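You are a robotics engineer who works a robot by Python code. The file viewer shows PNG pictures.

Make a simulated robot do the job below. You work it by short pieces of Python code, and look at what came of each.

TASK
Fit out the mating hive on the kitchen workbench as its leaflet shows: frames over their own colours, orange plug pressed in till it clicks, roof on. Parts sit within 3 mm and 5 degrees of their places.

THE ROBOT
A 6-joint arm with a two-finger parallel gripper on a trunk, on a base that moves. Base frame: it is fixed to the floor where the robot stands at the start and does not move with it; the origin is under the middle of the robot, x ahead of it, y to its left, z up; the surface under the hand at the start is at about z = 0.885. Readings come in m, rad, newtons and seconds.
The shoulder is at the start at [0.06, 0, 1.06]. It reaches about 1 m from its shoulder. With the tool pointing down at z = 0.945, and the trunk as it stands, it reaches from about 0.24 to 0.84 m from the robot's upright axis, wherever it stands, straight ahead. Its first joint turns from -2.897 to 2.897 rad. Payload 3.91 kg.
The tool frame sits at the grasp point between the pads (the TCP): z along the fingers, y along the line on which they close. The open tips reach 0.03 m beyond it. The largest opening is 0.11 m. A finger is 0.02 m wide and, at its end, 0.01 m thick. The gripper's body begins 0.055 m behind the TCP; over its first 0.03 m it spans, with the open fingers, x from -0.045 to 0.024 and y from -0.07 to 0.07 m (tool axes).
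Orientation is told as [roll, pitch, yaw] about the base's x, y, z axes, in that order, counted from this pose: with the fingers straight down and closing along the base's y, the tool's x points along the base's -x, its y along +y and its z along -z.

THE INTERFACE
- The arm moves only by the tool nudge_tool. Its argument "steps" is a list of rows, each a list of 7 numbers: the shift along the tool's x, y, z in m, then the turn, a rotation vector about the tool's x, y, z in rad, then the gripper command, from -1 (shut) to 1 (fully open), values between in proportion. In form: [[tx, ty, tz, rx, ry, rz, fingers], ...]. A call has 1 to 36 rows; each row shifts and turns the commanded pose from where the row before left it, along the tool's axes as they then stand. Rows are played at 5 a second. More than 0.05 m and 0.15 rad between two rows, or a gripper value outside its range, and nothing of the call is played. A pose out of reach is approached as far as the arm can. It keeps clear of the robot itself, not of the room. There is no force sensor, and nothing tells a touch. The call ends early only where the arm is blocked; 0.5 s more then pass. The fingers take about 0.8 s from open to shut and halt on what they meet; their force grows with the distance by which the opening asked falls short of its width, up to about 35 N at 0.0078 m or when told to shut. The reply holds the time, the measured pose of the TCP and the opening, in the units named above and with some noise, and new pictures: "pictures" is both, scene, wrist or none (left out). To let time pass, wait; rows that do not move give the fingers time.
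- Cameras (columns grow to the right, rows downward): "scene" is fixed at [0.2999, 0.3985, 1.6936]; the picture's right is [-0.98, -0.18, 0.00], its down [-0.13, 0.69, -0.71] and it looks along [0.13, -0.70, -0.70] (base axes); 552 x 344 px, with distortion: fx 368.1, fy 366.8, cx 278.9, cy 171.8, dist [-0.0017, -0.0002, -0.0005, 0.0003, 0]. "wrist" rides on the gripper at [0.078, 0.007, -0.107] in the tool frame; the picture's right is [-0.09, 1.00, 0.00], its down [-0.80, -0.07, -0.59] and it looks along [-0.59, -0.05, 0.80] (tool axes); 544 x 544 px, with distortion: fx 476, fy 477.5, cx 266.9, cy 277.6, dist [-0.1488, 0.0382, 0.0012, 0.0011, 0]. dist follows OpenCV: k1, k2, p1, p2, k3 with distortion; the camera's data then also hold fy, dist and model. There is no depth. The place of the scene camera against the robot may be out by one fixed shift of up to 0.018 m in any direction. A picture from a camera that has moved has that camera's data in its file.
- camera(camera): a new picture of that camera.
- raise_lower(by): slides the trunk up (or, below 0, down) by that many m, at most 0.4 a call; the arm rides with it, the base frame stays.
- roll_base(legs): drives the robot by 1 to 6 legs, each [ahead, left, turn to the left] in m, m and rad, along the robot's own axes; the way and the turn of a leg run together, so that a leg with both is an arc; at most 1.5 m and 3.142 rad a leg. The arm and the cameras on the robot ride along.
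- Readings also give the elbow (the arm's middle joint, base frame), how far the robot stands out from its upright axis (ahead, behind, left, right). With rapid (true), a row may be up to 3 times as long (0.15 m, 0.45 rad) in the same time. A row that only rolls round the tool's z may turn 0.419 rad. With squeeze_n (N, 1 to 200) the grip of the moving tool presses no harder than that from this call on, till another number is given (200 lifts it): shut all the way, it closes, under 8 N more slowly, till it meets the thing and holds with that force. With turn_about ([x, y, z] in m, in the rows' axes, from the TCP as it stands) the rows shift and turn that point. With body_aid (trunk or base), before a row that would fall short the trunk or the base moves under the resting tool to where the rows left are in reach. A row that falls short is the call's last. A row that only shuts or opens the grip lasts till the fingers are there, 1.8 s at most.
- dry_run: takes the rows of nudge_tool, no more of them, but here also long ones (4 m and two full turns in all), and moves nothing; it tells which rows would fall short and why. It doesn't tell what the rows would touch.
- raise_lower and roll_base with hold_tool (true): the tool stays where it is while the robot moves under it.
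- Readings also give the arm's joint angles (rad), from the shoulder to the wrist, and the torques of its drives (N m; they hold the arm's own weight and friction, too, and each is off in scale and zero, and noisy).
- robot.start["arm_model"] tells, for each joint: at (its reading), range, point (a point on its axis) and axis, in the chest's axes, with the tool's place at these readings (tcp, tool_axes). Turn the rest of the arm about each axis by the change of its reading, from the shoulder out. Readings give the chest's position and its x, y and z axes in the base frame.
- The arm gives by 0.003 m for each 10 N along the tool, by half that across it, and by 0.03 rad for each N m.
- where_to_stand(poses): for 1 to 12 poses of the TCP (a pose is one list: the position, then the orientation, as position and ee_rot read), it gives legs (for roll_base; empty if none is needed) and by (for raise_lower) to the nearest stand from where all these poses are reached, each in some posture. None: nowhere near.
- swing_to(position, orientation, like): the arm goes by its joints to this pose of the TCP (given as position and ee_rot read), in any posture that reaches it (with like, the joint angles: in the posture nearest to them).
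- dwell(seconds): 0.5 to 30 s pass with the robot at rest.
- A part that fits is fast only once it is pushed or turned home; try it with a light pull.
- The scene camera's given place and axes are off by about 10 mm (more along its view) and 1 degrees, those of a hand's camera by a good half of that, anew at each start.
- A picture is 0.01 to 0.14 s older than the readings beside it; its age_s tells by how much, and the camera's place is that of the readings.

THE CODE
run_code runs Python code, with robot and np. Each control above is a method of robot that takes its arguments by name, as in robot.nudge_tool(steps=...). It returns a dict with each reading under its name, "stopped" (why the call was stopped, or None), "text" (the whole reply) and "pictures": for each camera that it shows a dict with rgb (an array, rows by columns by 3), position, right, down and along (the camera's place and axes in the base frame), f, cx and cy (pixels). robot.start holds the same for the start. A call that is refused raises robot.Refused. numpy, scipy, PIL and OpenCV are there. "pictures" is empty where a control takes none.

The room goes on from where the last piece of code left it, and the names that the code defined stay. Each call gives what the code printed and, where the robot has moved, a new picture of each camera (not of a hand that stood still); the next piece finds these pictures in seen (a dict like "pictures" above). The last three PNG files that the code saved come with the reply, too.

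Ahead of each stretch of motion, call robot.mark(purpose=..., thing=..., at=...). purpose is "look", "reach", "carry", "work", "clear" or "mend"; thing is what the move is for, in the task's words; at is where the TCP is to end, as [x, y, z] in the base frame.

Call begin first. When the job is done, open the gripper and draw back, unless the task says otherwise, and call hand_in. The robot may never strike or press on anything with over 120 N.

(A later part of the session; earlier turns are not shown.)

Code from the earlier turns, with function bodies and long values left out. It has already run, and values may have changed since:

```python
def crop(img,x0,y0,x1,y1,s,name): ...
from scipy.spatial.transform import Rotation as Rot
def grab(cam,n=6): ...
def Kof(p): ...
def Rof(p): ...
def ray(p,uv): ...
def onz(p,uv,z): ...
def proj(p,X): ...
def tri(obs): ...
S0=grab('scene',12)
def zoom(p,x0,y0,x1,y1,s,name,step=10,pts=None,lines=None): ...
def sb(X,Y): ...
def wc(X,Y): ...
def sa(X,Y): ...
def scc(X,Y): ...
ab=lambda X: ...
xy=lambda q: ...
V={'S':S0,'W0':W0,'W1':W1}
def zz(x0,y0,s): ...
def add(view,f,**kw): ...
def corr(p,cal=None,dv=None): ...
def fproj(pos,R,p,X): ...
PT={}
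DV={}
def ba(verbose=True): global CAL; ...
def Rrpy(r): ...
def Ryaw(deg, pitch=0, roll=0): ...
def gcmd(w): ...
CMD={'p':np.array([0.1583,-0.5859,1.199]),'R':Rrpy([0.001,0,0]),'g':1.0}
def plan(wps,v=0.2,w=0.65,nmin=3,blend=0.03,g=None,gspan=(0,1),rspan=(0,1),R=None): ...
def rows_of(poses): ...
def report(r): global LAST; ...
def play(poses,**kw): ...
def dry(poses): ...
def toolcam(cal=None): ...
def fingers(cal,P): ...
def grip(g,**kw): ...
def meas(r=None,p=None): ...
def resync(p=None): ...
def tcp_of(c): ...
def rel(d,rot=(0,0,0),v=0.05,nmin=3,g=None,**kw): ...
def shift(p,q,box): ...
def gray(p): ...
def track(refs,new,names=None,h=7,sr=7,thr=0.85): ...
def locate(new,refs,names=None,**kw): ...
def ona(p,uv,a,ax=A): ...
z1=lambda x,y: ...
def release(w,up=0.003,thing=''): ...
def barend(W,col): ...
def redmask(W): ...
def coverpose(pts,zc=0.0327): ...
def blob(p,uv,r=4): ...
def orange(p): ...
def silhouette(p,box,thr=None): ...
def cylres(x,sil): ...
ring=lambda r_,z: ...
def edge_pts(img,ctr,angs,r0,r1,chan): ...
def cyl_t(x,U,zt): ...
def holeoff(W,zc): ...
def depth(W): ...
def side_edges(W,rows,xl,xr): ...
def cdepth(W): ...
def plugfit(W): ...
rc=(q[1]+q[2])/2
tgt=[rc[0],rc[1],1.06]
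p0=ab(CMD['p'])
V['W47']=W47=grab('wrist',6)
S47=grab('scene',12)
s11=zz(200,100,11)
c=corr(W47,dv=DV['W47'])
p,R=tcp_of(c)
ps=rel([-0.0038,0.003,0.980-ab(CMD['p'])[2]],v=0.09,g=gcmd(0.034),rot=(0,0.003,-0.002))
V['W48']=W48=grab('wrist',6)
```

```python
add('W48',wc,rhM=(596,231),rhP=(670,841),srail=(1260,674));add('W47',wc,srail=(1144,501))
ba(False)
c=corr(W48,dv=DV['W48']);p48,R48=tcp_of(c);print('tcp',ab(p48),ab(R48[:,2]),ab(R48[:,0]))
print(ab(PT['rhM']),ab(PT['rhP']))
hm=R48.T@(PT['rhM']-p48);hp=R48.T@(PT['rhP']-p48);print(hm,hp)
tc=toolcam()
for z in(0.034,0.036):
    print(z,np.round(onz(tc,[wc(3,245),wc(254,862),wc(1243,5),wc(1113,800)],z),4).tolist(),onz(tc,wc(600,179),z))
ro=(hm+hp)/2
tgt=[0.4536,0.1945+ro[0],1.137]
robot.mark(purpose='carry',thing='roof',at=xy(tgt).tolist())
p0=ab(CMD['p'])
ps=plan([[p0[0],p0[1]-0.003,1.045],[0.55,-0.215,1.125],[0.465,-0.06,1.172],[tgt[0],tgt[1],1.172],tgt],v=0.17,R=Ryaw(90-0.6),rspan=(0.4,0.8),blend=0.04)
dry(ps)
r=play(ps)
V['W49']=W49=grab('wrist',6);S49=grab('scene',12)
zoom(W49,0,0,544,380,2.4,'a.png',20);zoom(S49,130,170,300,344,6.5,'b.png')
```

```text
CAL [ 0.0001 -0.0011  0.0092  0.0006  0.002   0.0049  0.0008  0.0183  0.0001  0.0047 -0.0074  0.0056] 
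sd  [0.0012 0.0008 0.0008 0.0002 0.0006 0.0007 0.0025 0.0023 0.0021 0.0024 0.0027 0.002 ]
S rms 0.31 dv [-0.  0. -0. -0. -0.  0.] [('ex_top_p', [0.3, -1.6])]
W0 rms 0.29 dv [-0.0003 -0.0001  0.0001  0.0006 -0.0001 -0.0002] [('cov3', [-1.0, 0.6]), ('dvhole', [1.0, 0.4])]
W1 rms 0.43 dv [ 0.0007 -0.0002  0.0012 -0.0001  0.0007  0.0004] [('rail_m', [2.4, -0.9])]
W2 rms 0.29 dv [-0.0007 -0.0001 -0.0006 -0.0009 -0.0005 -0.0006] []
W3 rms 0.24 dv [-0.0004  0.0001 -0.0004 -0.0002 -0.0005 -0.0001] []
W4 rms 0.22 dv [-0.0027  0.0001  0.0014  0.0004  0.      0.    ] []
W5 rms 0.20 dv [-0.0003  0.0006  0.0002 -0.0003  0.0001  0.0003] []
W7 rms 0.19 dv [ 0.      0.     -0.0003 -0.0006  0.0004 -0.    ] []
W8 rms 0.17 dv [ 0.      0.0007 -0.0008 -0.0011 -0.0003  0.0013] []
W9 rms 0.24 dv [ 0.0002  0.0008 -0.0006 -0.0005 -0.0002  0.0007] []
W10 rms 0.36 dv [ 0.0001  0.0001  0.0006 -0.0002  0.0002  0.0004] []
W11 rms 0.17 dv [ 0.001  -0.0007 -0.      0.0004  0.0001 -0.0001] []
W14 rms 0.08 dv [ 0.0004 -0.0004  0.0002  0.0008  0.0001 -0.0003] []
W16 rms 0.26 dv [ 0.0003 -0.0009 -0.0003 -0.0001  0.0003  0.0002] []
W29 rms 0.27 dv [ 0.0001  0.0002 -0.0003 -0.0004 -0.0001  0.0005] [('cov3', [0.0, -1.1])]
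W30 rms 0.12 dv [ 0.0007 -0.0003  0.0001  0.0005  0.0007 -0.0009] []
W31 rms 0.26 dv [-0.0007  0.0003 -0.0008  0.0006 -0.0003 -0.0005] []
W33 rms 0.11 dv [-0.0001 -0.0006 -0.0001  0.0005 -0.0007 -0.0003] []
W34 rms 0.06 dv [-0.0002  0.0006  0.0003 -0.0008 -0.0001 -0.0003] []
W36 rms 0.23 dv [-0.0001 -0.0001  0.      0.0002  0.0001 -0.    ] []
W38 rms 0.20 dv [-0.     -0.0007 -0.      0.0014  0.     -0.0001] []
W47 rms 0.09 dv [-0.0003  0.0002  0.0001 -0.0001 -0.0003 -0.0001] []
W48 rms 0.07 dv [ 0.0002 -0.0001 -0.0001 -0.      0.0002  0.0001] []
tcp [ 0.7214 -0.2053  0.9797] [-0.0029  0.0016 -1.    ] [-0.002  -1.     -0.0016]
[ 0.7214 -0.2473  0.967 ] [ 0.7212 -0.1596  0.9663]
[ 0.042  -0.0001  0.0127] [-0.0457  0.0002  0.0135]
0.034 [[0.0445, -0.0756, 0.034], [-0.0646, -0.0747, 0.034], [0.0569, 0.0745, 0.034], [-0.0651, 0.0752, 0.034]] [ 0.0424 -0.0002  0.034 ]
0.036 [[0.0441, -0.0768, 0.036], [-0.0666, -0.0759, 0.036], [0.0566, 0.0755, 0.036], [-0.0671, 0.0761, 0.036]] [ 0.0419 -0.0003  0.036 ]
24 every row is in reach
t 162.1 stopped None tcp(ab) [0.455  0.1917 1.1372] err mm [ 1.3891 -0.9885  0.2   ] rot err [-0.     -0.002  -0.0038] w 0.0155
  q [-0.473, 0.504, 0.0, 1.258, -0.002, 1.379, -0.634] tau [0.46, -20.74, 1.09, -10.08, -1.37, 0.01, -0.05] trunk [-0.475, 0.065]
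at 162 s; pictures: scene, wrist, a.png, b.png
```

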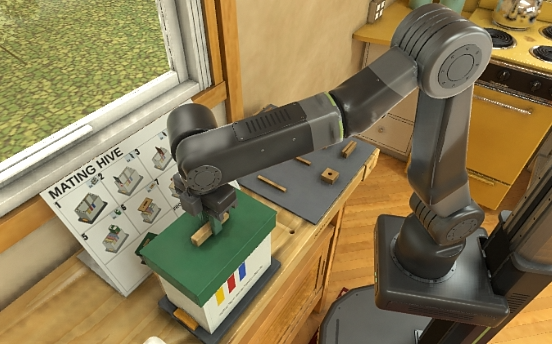

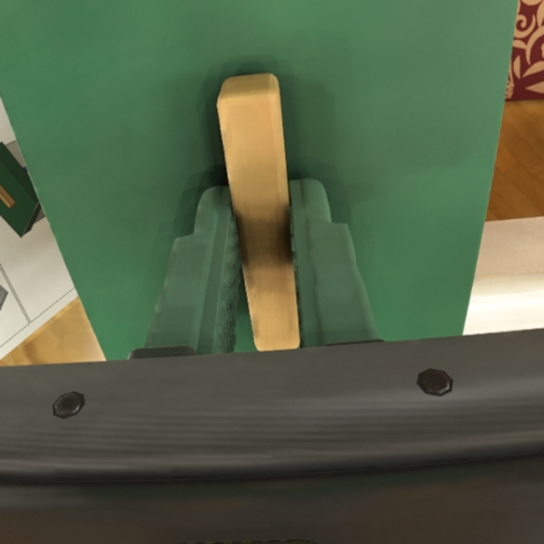

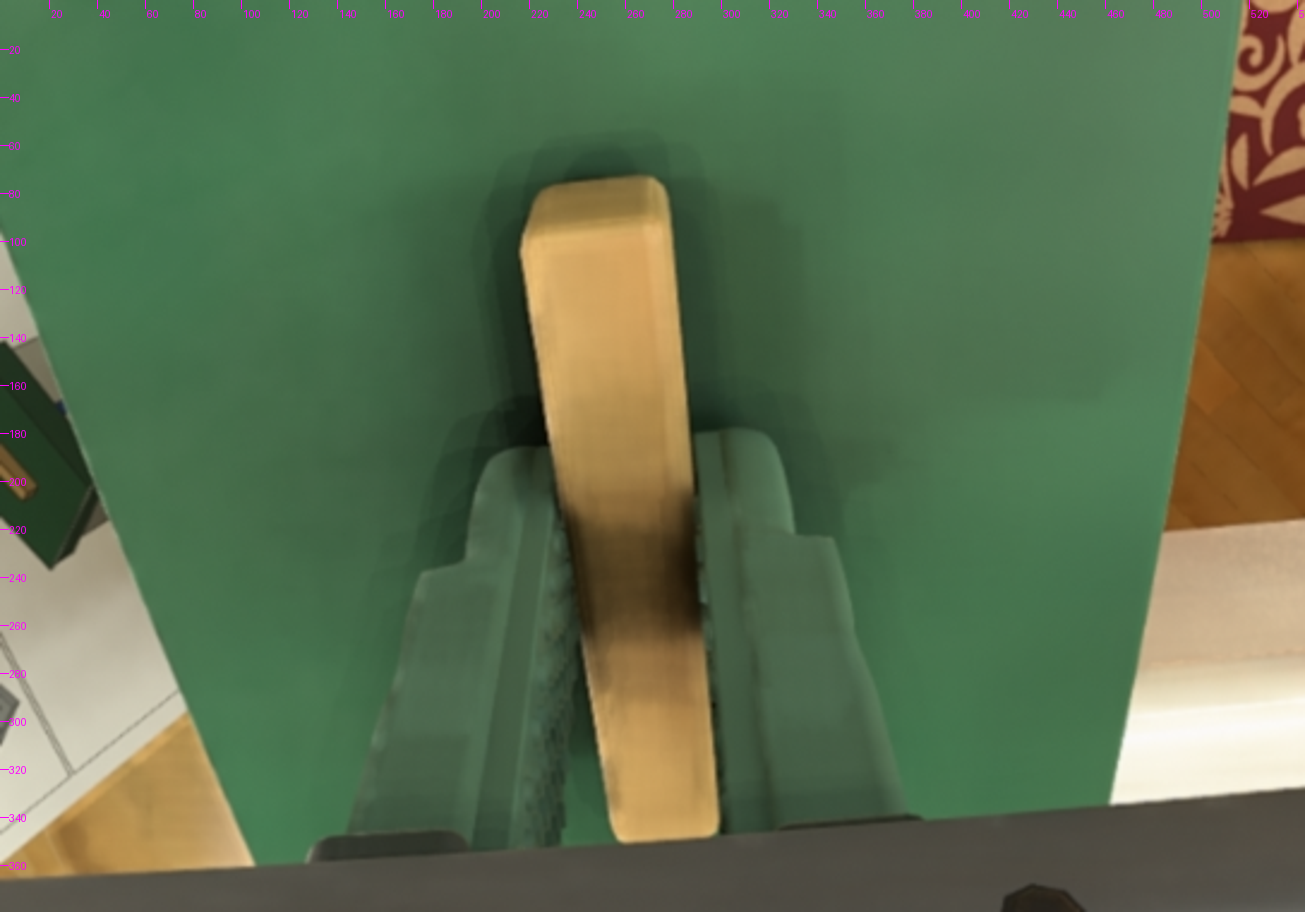

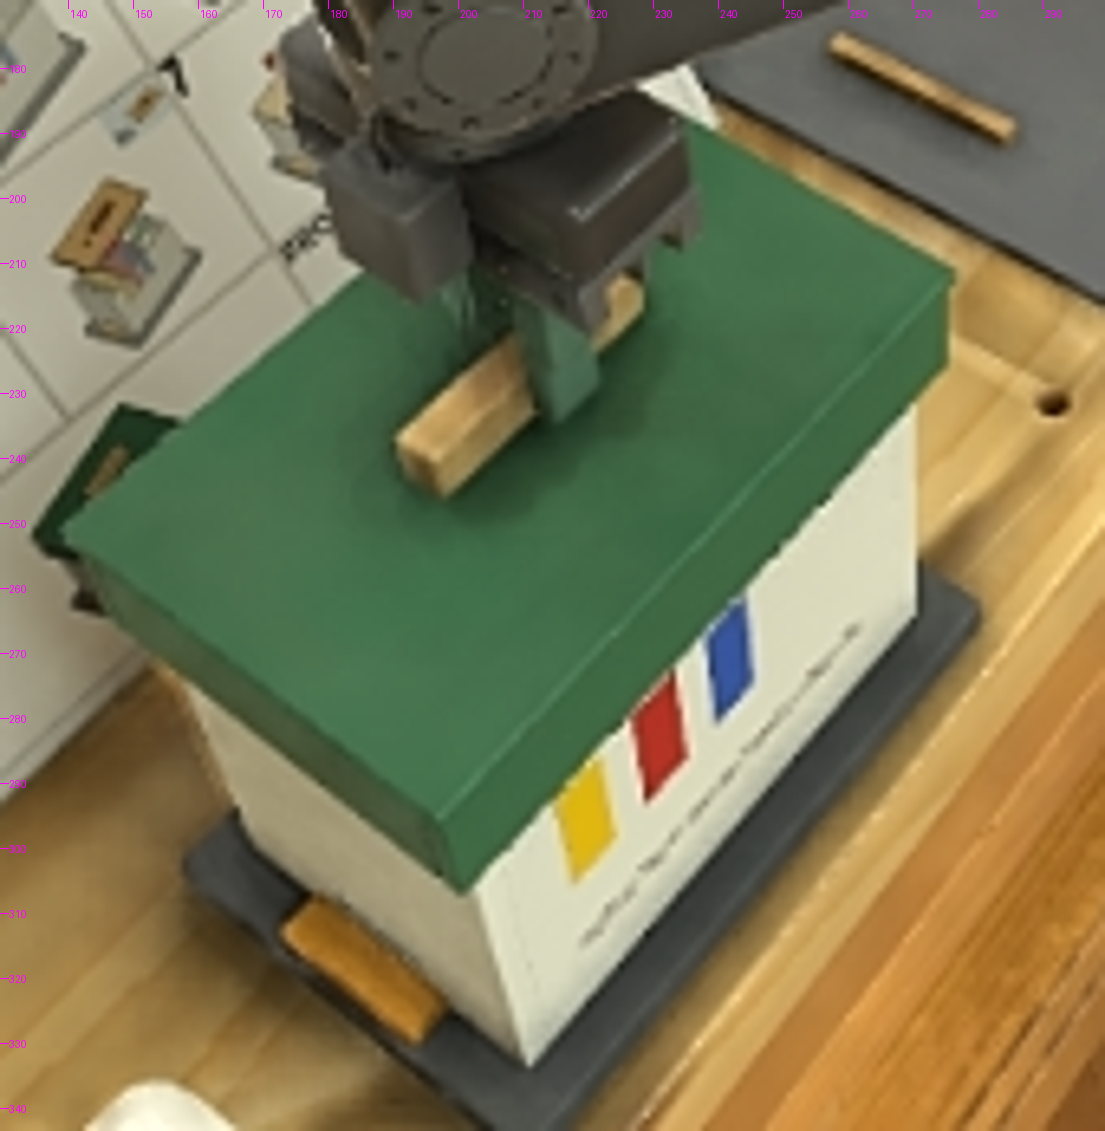

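```python
s65=zz(130,170,6.5)
add('W49',wc,lfR=(50,569),lfC=(73,774),lfD=(19,703));add('W31',wc,lfR=(154,665),lfC=(168,837),lfD=(127,779))
add('W11',wc,lfR=(1002,705),lfC=(1193,751),lfD=(1104,772))
ba(False)
c=corr(W49,dv=DV['W49']);p,R=tcp_of(c);print('tcp BA',ab(p),ab(R[:,2]),ab(R[:,0]),'pic',ab(tcp_of(corr(W49))[0]))
print('roof centre by hand',ab(p+R@[ro[0],0,0.035]))
Sc=corr(S0)
for z in(1.100,1.102,1.104):
    q=ab(onz(Sc,[s65(62,532),s65(438,822),s65(957,272)],z));print(z,np.round(q[:,:2],4).tolist(),(q[0]+q[2])/2,np.linalg.norm(q[0]-q[1]),np.linalg.norm(q[2]-q[1]),np.degrees(-np.arctan2(*(q[1]-q[2])[:2])))
print('skirt',ab(ona(Sc,[s65(462,893),s65(949,366)],0.4536-0.075)))
print('hive',np.mean([ab(PT[k]) for k in('hNP','hFP','hNM','hFM')],0))
```

```text
CAL [ 0.     -0.0013  0.009   0.0007  0.002   0.0049  0.0009  0.0183  0.      0.0047 -0.0072  0.0057] 
sd  [0.0012 0.0008 0.0008 0.0002 0.0006 0.0007 0.0025 0.0023 0.0021 0.0024 0.0027 0.002 ]
S rms 0.31 dv [-0.  0. -0. -0. -0.  0.] [('ex_top_p', [0.4, -1.6])]
W0 rms 0.29 dv [-0.0003 -0.0001  0.      0.0007 -0.0001 -0.0002] [('cov3', [-1.0, 0.6]), ('dvhole', [1.1, 0.4])]
W1 rms 0.43 dv [ 0.0008 -0.0002  0.0012 -0.      0.0007  0.0004] [('rail_m', [2.4, -0.9])]
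W2 rms 0.29 dv [-0.0008 -0.0001 -0.0006 -0.0009 -0.0005 -0.0006] []
W3 rms 0.24 dv [-0.0004  0.0001 -0.0004 -0.0002 -0.0005 -0.0001] []
W4 rms 0.22 dv [-0.0026  0.0001  0.0014  0.0004  0.0001  0.    ] []
W5 rms 0.20 dv [-0.0003  0.0006  0.0002 -0.0004  0.0001  0.0002] []
W7 rms 0.19 dv [ 0.      0.     -0.0003 -0.0006  0.0004 -0.    ] []
W8 rms 0.17 dv [ 0.      0.0007 -0.0008 -0.0011 -0.0003  0.0013] []
W9 rms 0.24 dv [ 0.0001  0.0008 -0.0006 -0.0005 -0.0002  0.0007] []
W10 rms 0.36 dv [ 0.      0.0001  0.0006 -0.0002  0.0002  0.0004] []
W11 rms 0.18 dv [ 0.0011 -0.0004  0.      0.0005  0.0002 -0.0002] []
W14 rms 0.08 dv [ 0.0004 -0.0004  0.0002  0.0008  0.0001 -0.0003] []
W16 rms 0.26 dv [ 0.0004 -0.0009 -0.0003 -0.0001  0.0003  0.0001] []
W29 rms 0.27 dv [ 0.0002  0.0002 -0.0003 -0.0004 -0.0001  0.0005] [('cov3', [0.1, -1.1])]
W30 rms 0.12 dv [ 0.0007 -0.0003  0.0001  0.0005  0.0007 -0.0009] []
W31 rms 0.27 dv [-0.0006  0.0003 -0.0007  0.0005 -0.0002 -0.0005] []
W33 rms 0.11 dv [-0.0001 -0.0005  0.      0.0005 -0.0006 -0.0002] []
W34 rms 0.06 dv [-0.0002  0.0006  0.0003 -0.0008 -0.0001 -0.0003] []
W36 rms 0.23 dv [-0.      0.      0.0001  0.0001  0.0002 -0.0001] []
W38 rms 0.20 dv [ 0.     -0.0007 -0.      0.0014  0.0001 -0.0001] []
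W47 rms 0.09 dv [-0.0003  0.0002  0.0001 -0.0001 -0.0003 -0.0001] []
W48 rms 0.07 dv [ 0.0002 -0.0001 -0.0001  0.      0.0002  0.0001] []
W49 rms 0.17 dv [-0.0002 -0.0003 -0.0005  0.0002 -0.0003  0.0001] []
tcp BA [0.455  0.1927 1.1367] [ 0.0027 -0.0026 -1.    ] [-0.0151 -0.9999  0.0025] pic [0.4546 0.1929 1.1366]
roof centre by hand [0.4551 0.1944 1.1017]
1.1 [[0.5315, 0.3096], [0.3804, 0.311], [0.3782, 0.0788]] [0.4549 0.1942 1.1   ] 0.1511771167125858 0.2322397952943221 -0.5288033001298895
1.102 [[0.5301, 0.3101], [0.3794, 0.3116], [0.3773, 0.0802]] [0.4537 0.1951 1.102 ] 0.15066875594854615 0.2314588464156592 -0.5288033001298931
1.104 [[0.5286, 0.3107], [0.3785, 0.3122], [0.3763, 0.0815]] [0.4525 0.1961 1.104 ] 0.15016039518450683 0.23067789753699613 -0.5288033001298694
skirt [[0.3786 0.3114 1.0615]
 [0.3786 0.0822 1.0538]]
hive [0.4532 0.1944 1.0328]
at 162 s; pictures: none, as the robot has not moved
```

```python
p0=ab(CMD['p'])
robot.mark(purpose='carry',thing='roof',at=xy(p0+[-0.0014,0,-0.038]).tolist())
ps=plan([p0+[-0.0014,0,-0.008],p0+[-0.0014,0,-0.028]],v=0.04,R=Rot.from_rotvec(xy([0.001,0.002,0])).as_matrix()@CMD['R'],rspan=(0,0.3),blend=0.003)
r=play(ps)
for i in range(3):
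    F=(r['joint torques'][1]+21.0)/0.53;ez=r['position'][2]-CMD['p'][2];print('F %.1f ez %.4f'%(F,ez))
    if F>4 or ez>0.0025: break
    r=play(rel([0,0,-0.006],v=0.025,nmin=2))
V['W50']=W50=grab('wrist',6);S50=grab('scene',12)
zoom(W50,0,0,544,380,2.4,'a.png',20);zoom(S50,130,170,300,344,6.5,'b.png')
```

```text
t 163.5 stopped None tcp(ab) [0.4522 0.1921 1.109 ] err mm [ 0.0228 -0.5442  0.    ] rot err [-0.003  -0.004  -0.0038] w 0.0155
  q [-0.476, 0.527, 0.0, 1.309, -0.003, 1.306, -0.63] tau [0.01, -20.63, 1.09, -9.98, -1.38, -0.06, -0.04] trunk [-0.475, 0.065]
F 0.7 ez 0.0000
t 164.3 stopped None tcp(ab) [0.4531 0.1935 1.1034] err mm [0.894  0.8739 0.4   ] rot err [-0.     -0.002  -0.0038] w 0.0155
  q [-0.476, 0.532, 0.0, 1.318, 0.0, 1.292, -0.632] tau [1.03, -20.41, 1.06, -9.79, -1.35, 0.02, -0.1] trunk [-0.475, 0.065]
F 1.1 ez 0.0004
t 165.0 stopped None tcp(ab) [0.453  0.193  1.1029] err mm [0.7971 0.3833 5.9   ] rot err [ 0.004  -0.0041 -0.0028] w 0.0155
  q [-0.475, 0.532, 0.0, 1.319, 0.002, 1.286, -0.634] tau [0.67, -13.42, 1.15, -4.36, -0.74, 0.29, -0.02] trunk [-0.475, 0.065]
F 14.3 ez 0.0059
at 165 s; pictures: scene, wrist, a.png, b.png
```

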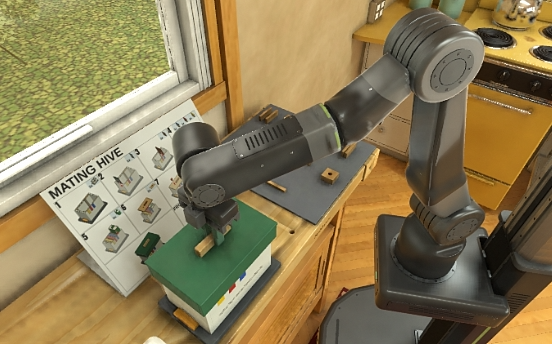

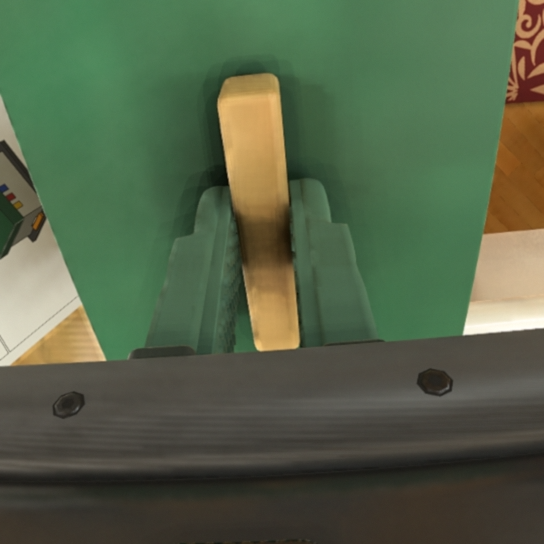

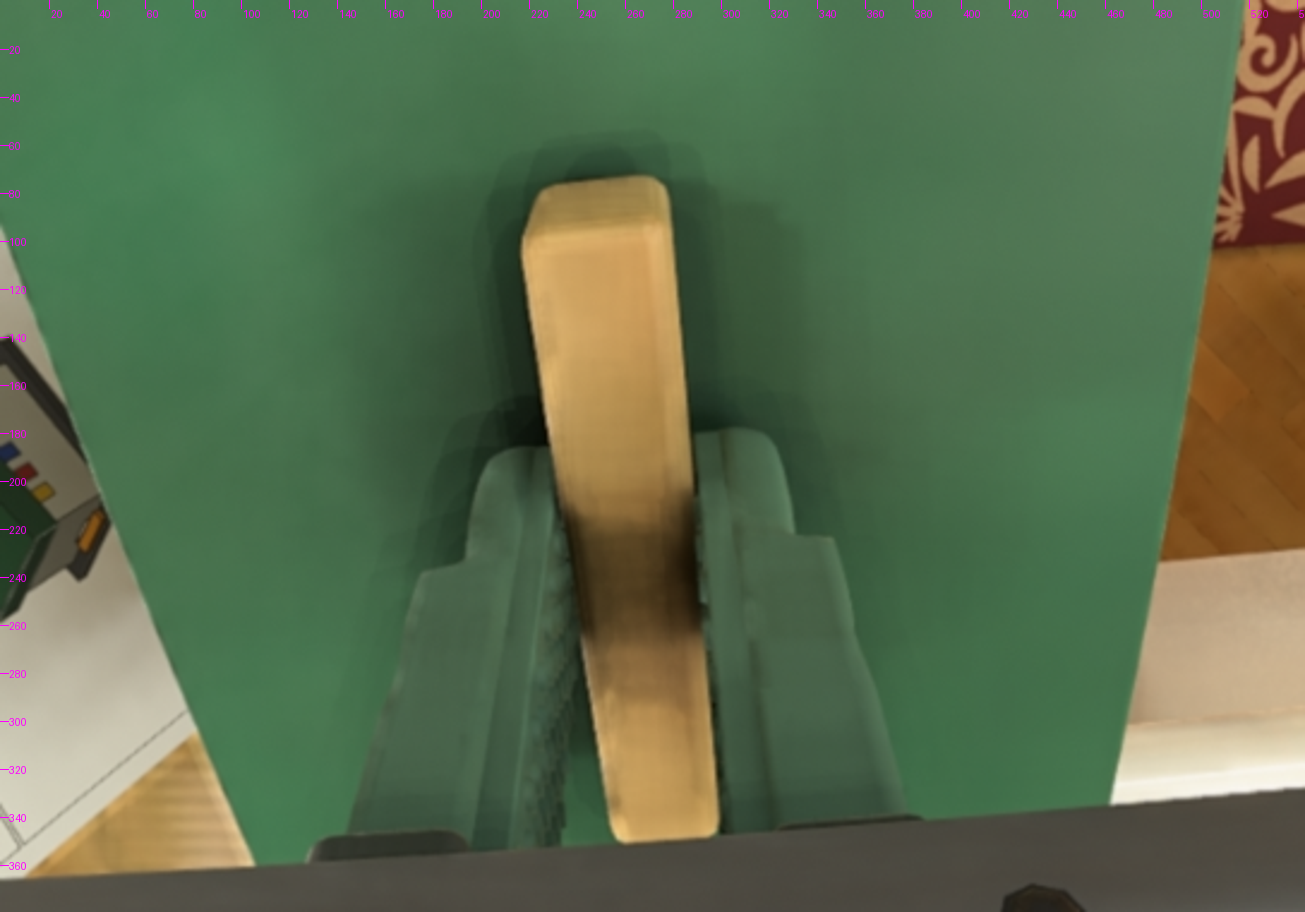

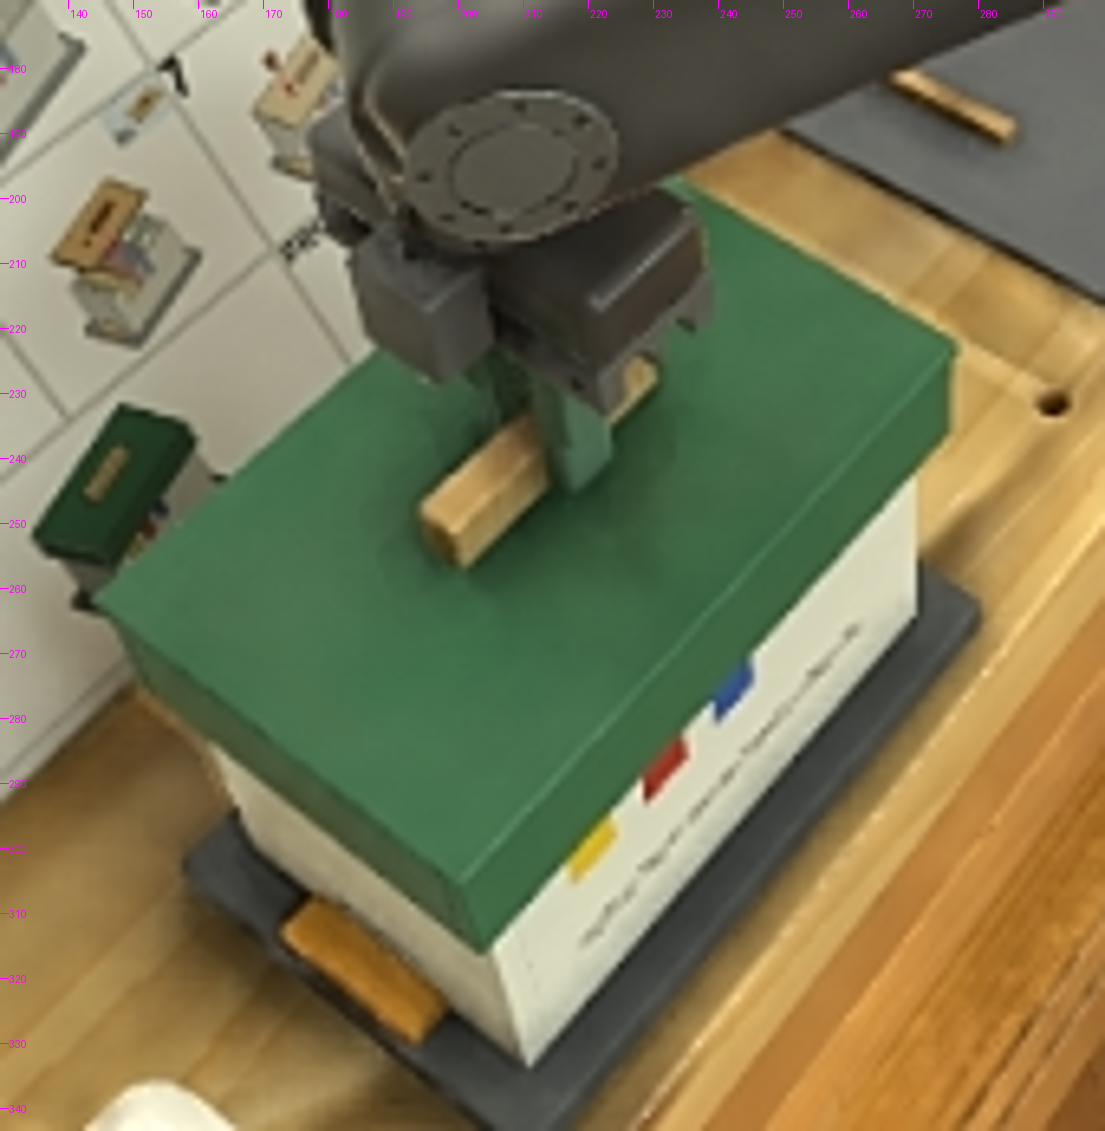

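```python
Sc=corr(S0)
for z in(1.067,1.068,1.069):
    q=ab(onz(Sc,[s65(94,598),s65(460,882),s65(960,346)],z));print(z,(q[0]+q[2])/2,np.linalg.norm(q[0]-q[1]),np.linalg.norm(q[2]-q[1]),np.degrees(-np.arctan2(*(q[1]-q[2])[:2])))
p,R=tcp_of(corr(W50));print('by hand',ab(p+R@[ro[0],0,0.035]),ab(R[:,2]))
print('hive unmoved',shift(S0,S50,(165,305,225,340)),shift(S0,S50,(255,255,285,290)))
```

```text
1.067 [0.4521 0.1957 1.067 ] 0.15062692385820634 0.22935514033120402 -1.0232524707376998
1.068 [0.4515 0.1961 1.068 ] 0.15038698156248909 0.22898978732859318 -1.0232524707376764
1.069 [0.4509 0.1966 1.069 ] 0.1501470392667718 0.2286244343259826 -1.0232524707377075
by hand [0.4533 0.1946 1.0678] [ 0.0022  0.0034 -1.    ]
hive unmoved [0.6012 0.8682] [0.1146 0.5769]
at 165 s; pictures: none, as the robot has not moved
```

```python
release(0.04,0.005,'roof')
p0=ab(CMD['p']);tgt=[0.40,-0.02,1.23]
robot.mark(purpose='clear',thing='roof',at=xy(tgt).tolist())
r=play(plan([[p0[0],p0[1],1.2],tgt],v=0.2,g=1.0,gspan=(0.1,0.6),blend=0.05))
W51=grab('wrist',6);S51=grab('scene',12)
zoom(S51,130,170,300,344,6.5,'a.png')
d=np.abs(S51['rgb'].astype(float)/S51['rgb'].mean()-S0['rgb'].astype(float)/S0['rgb'].mean()).sum(2)
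zoom(np.vstack([S0['rgb'][70:344,0:400],S51['rgb'][70:344,0:400]]),0,0,400,548,2.4,'b.png',0)
print('landing board',shift(S0,S51,(168,310,202,335)),'leaflet',shift(S0,S51,(50,170,140,250)),'block',shift(S0,S51,(327,164,345,188)))
```

```text
t 165.7 stopped None tcp(ab) [0.4529 0.1926 1.1022] err mm [ 0.6569 -0.0171  0.2   ] rot err [ 0.002  -0.004  -0.0028] w 0.0397
  q [-0.476, 0.531, 0.0, 1.323, 0.002, 1.285, -0.632] tau [0.0, -19.42, 1.17, -8.44, -1.23, -0.1, -0.03] trunk [-0.475, 0.065]
t 168.8 stopped None tcp(ab) [ 0.3995 -0.021   1.2288] err mm [-0.4628 -1.016  -1.2   ] rot err [ 0.004  -0.0051 -0.0028] w 0.1101
  q [-0.208, 0.059, 0.0, 1.532, 0.002, 1.546, -0.901] tau [0.34, -8.46, 1.21, -9.58, -1.23, -0.06, -0.04] trunk [-0.475, 0.065]
landing board [-0.0461  0.1888] leaflet [-0.0169 -0.015 ] block [-0.1813 -0.103 ]
at 169 s; pictures: scene, wrist, a.png, b.png
```

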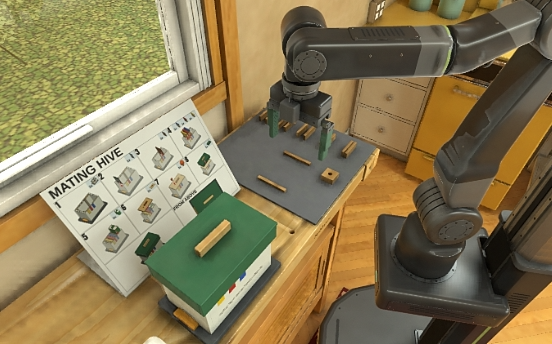

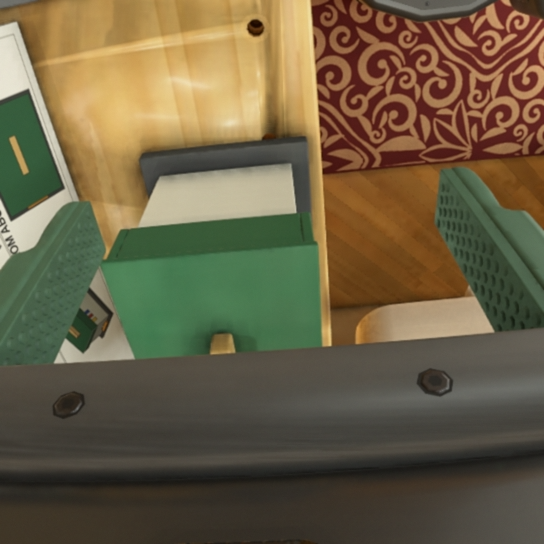

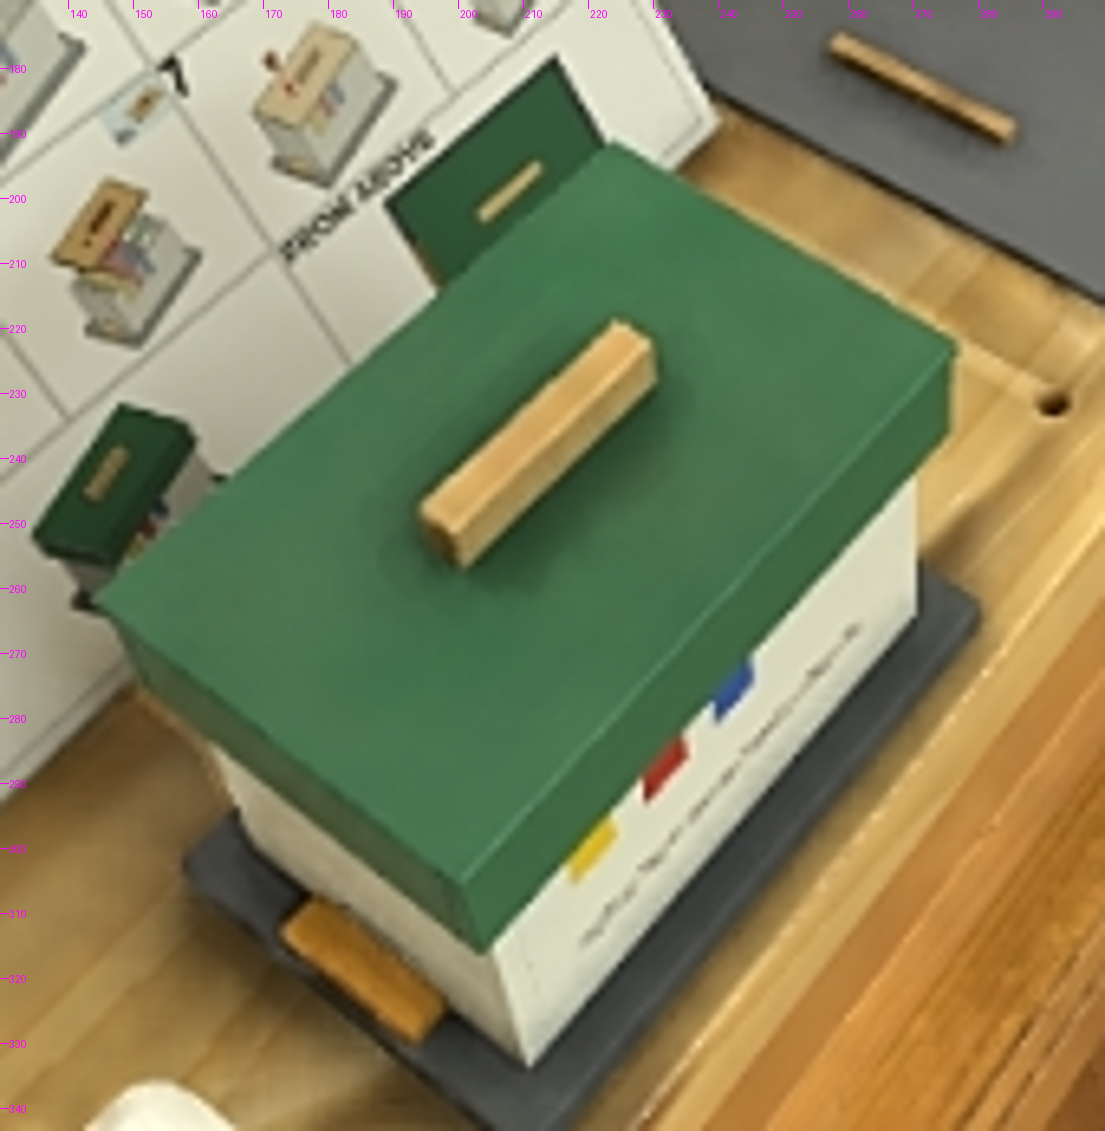

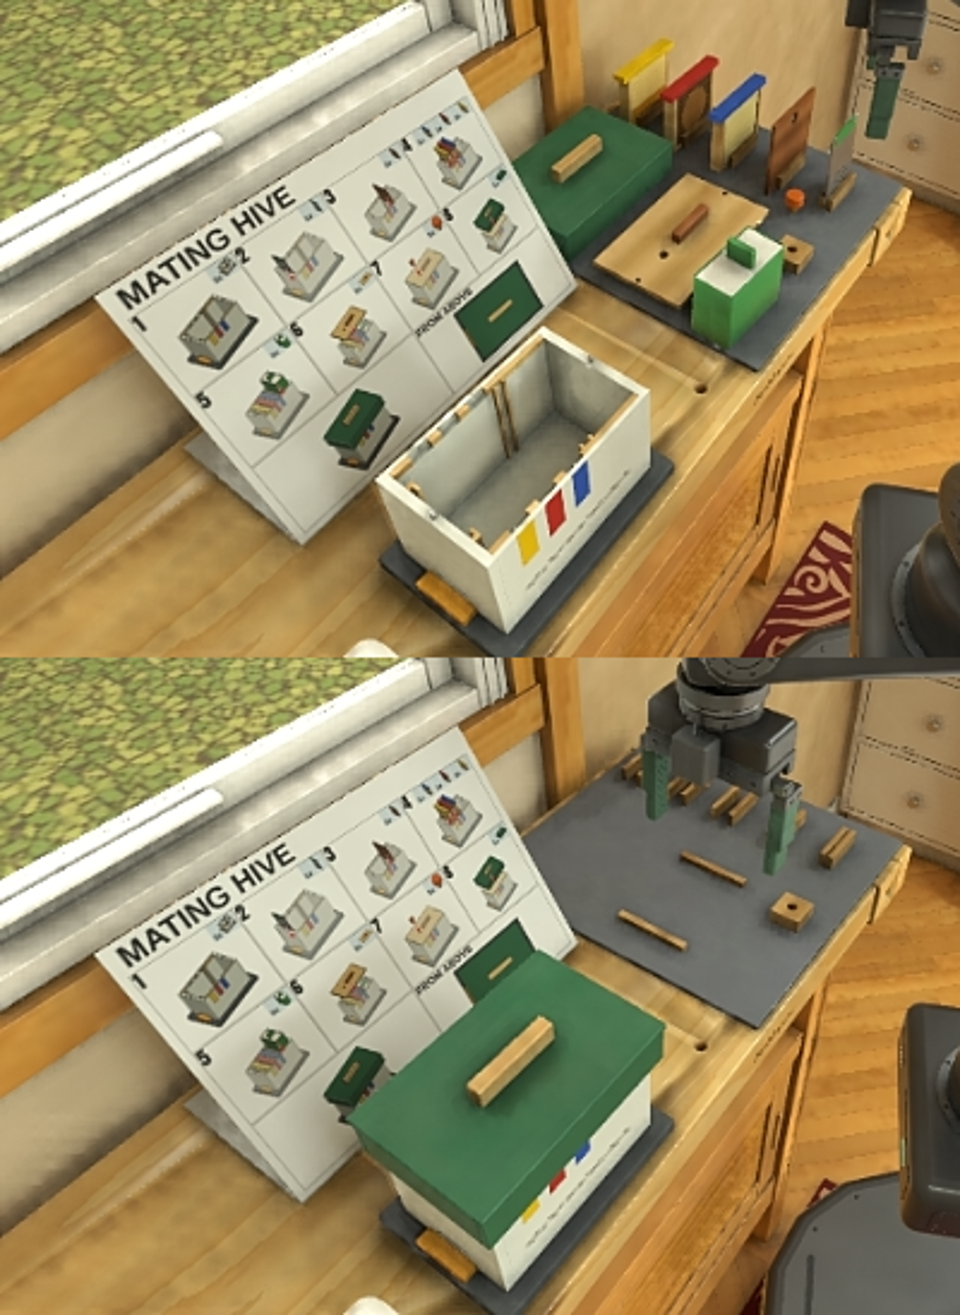

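```python
c=corr(W51)
zoom(W51,90,130,340,290,5,'a.png')
print('roof corners',ab(onz(c,[(101,262),(318.5,244)],1.068)))
print('hive foot',ab(onz(c,[(159.5,176.5),(291.5,163)],0.901)),ab(PT['hbNM']))
```

```text
roof corners [[0.5262 0.0767 1.068 ]
 [0.3761 0.0788 1.068 ]]
hive foot [[0.519  0.0905 0.901 ]
 [0.3877 0.0914 0.901 ]] [0.387  0.0903 0.9025]
at 169 s; pictures: a.png
```

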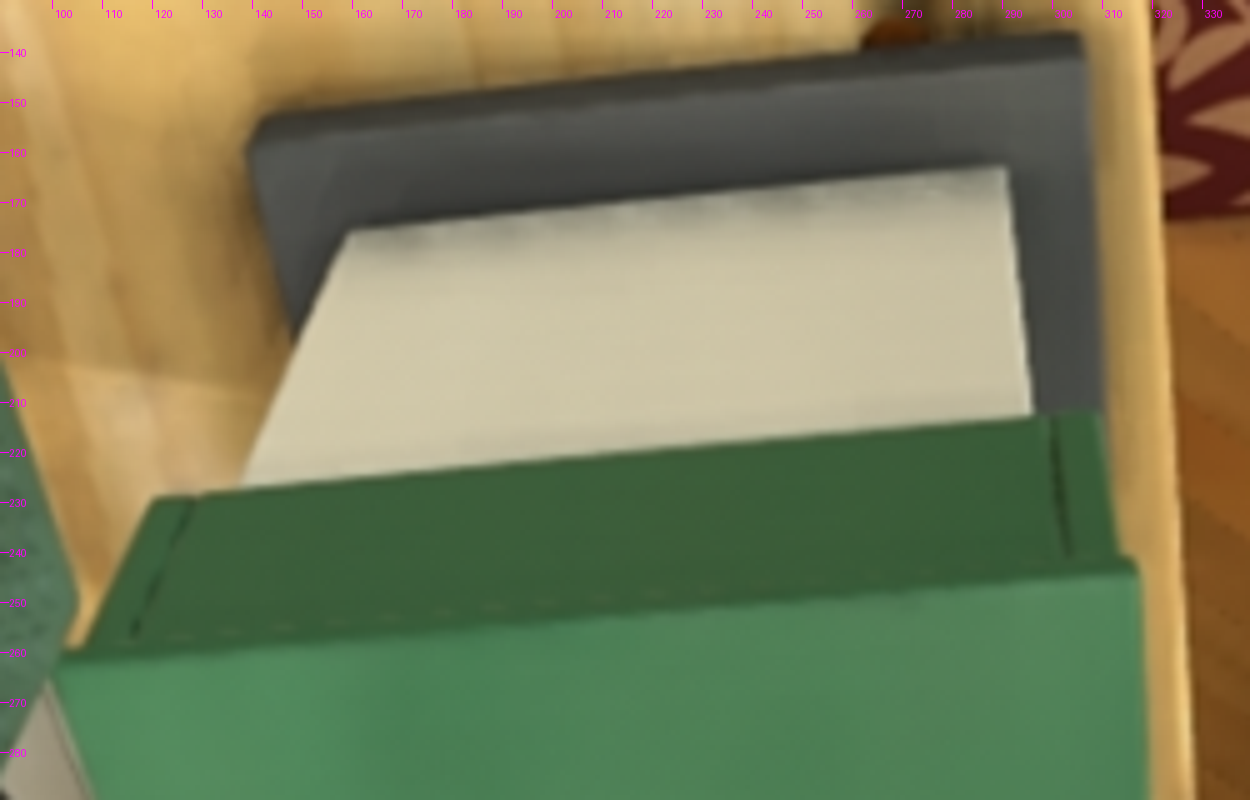

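Request:
hand_in()

```text
Handed in.
```

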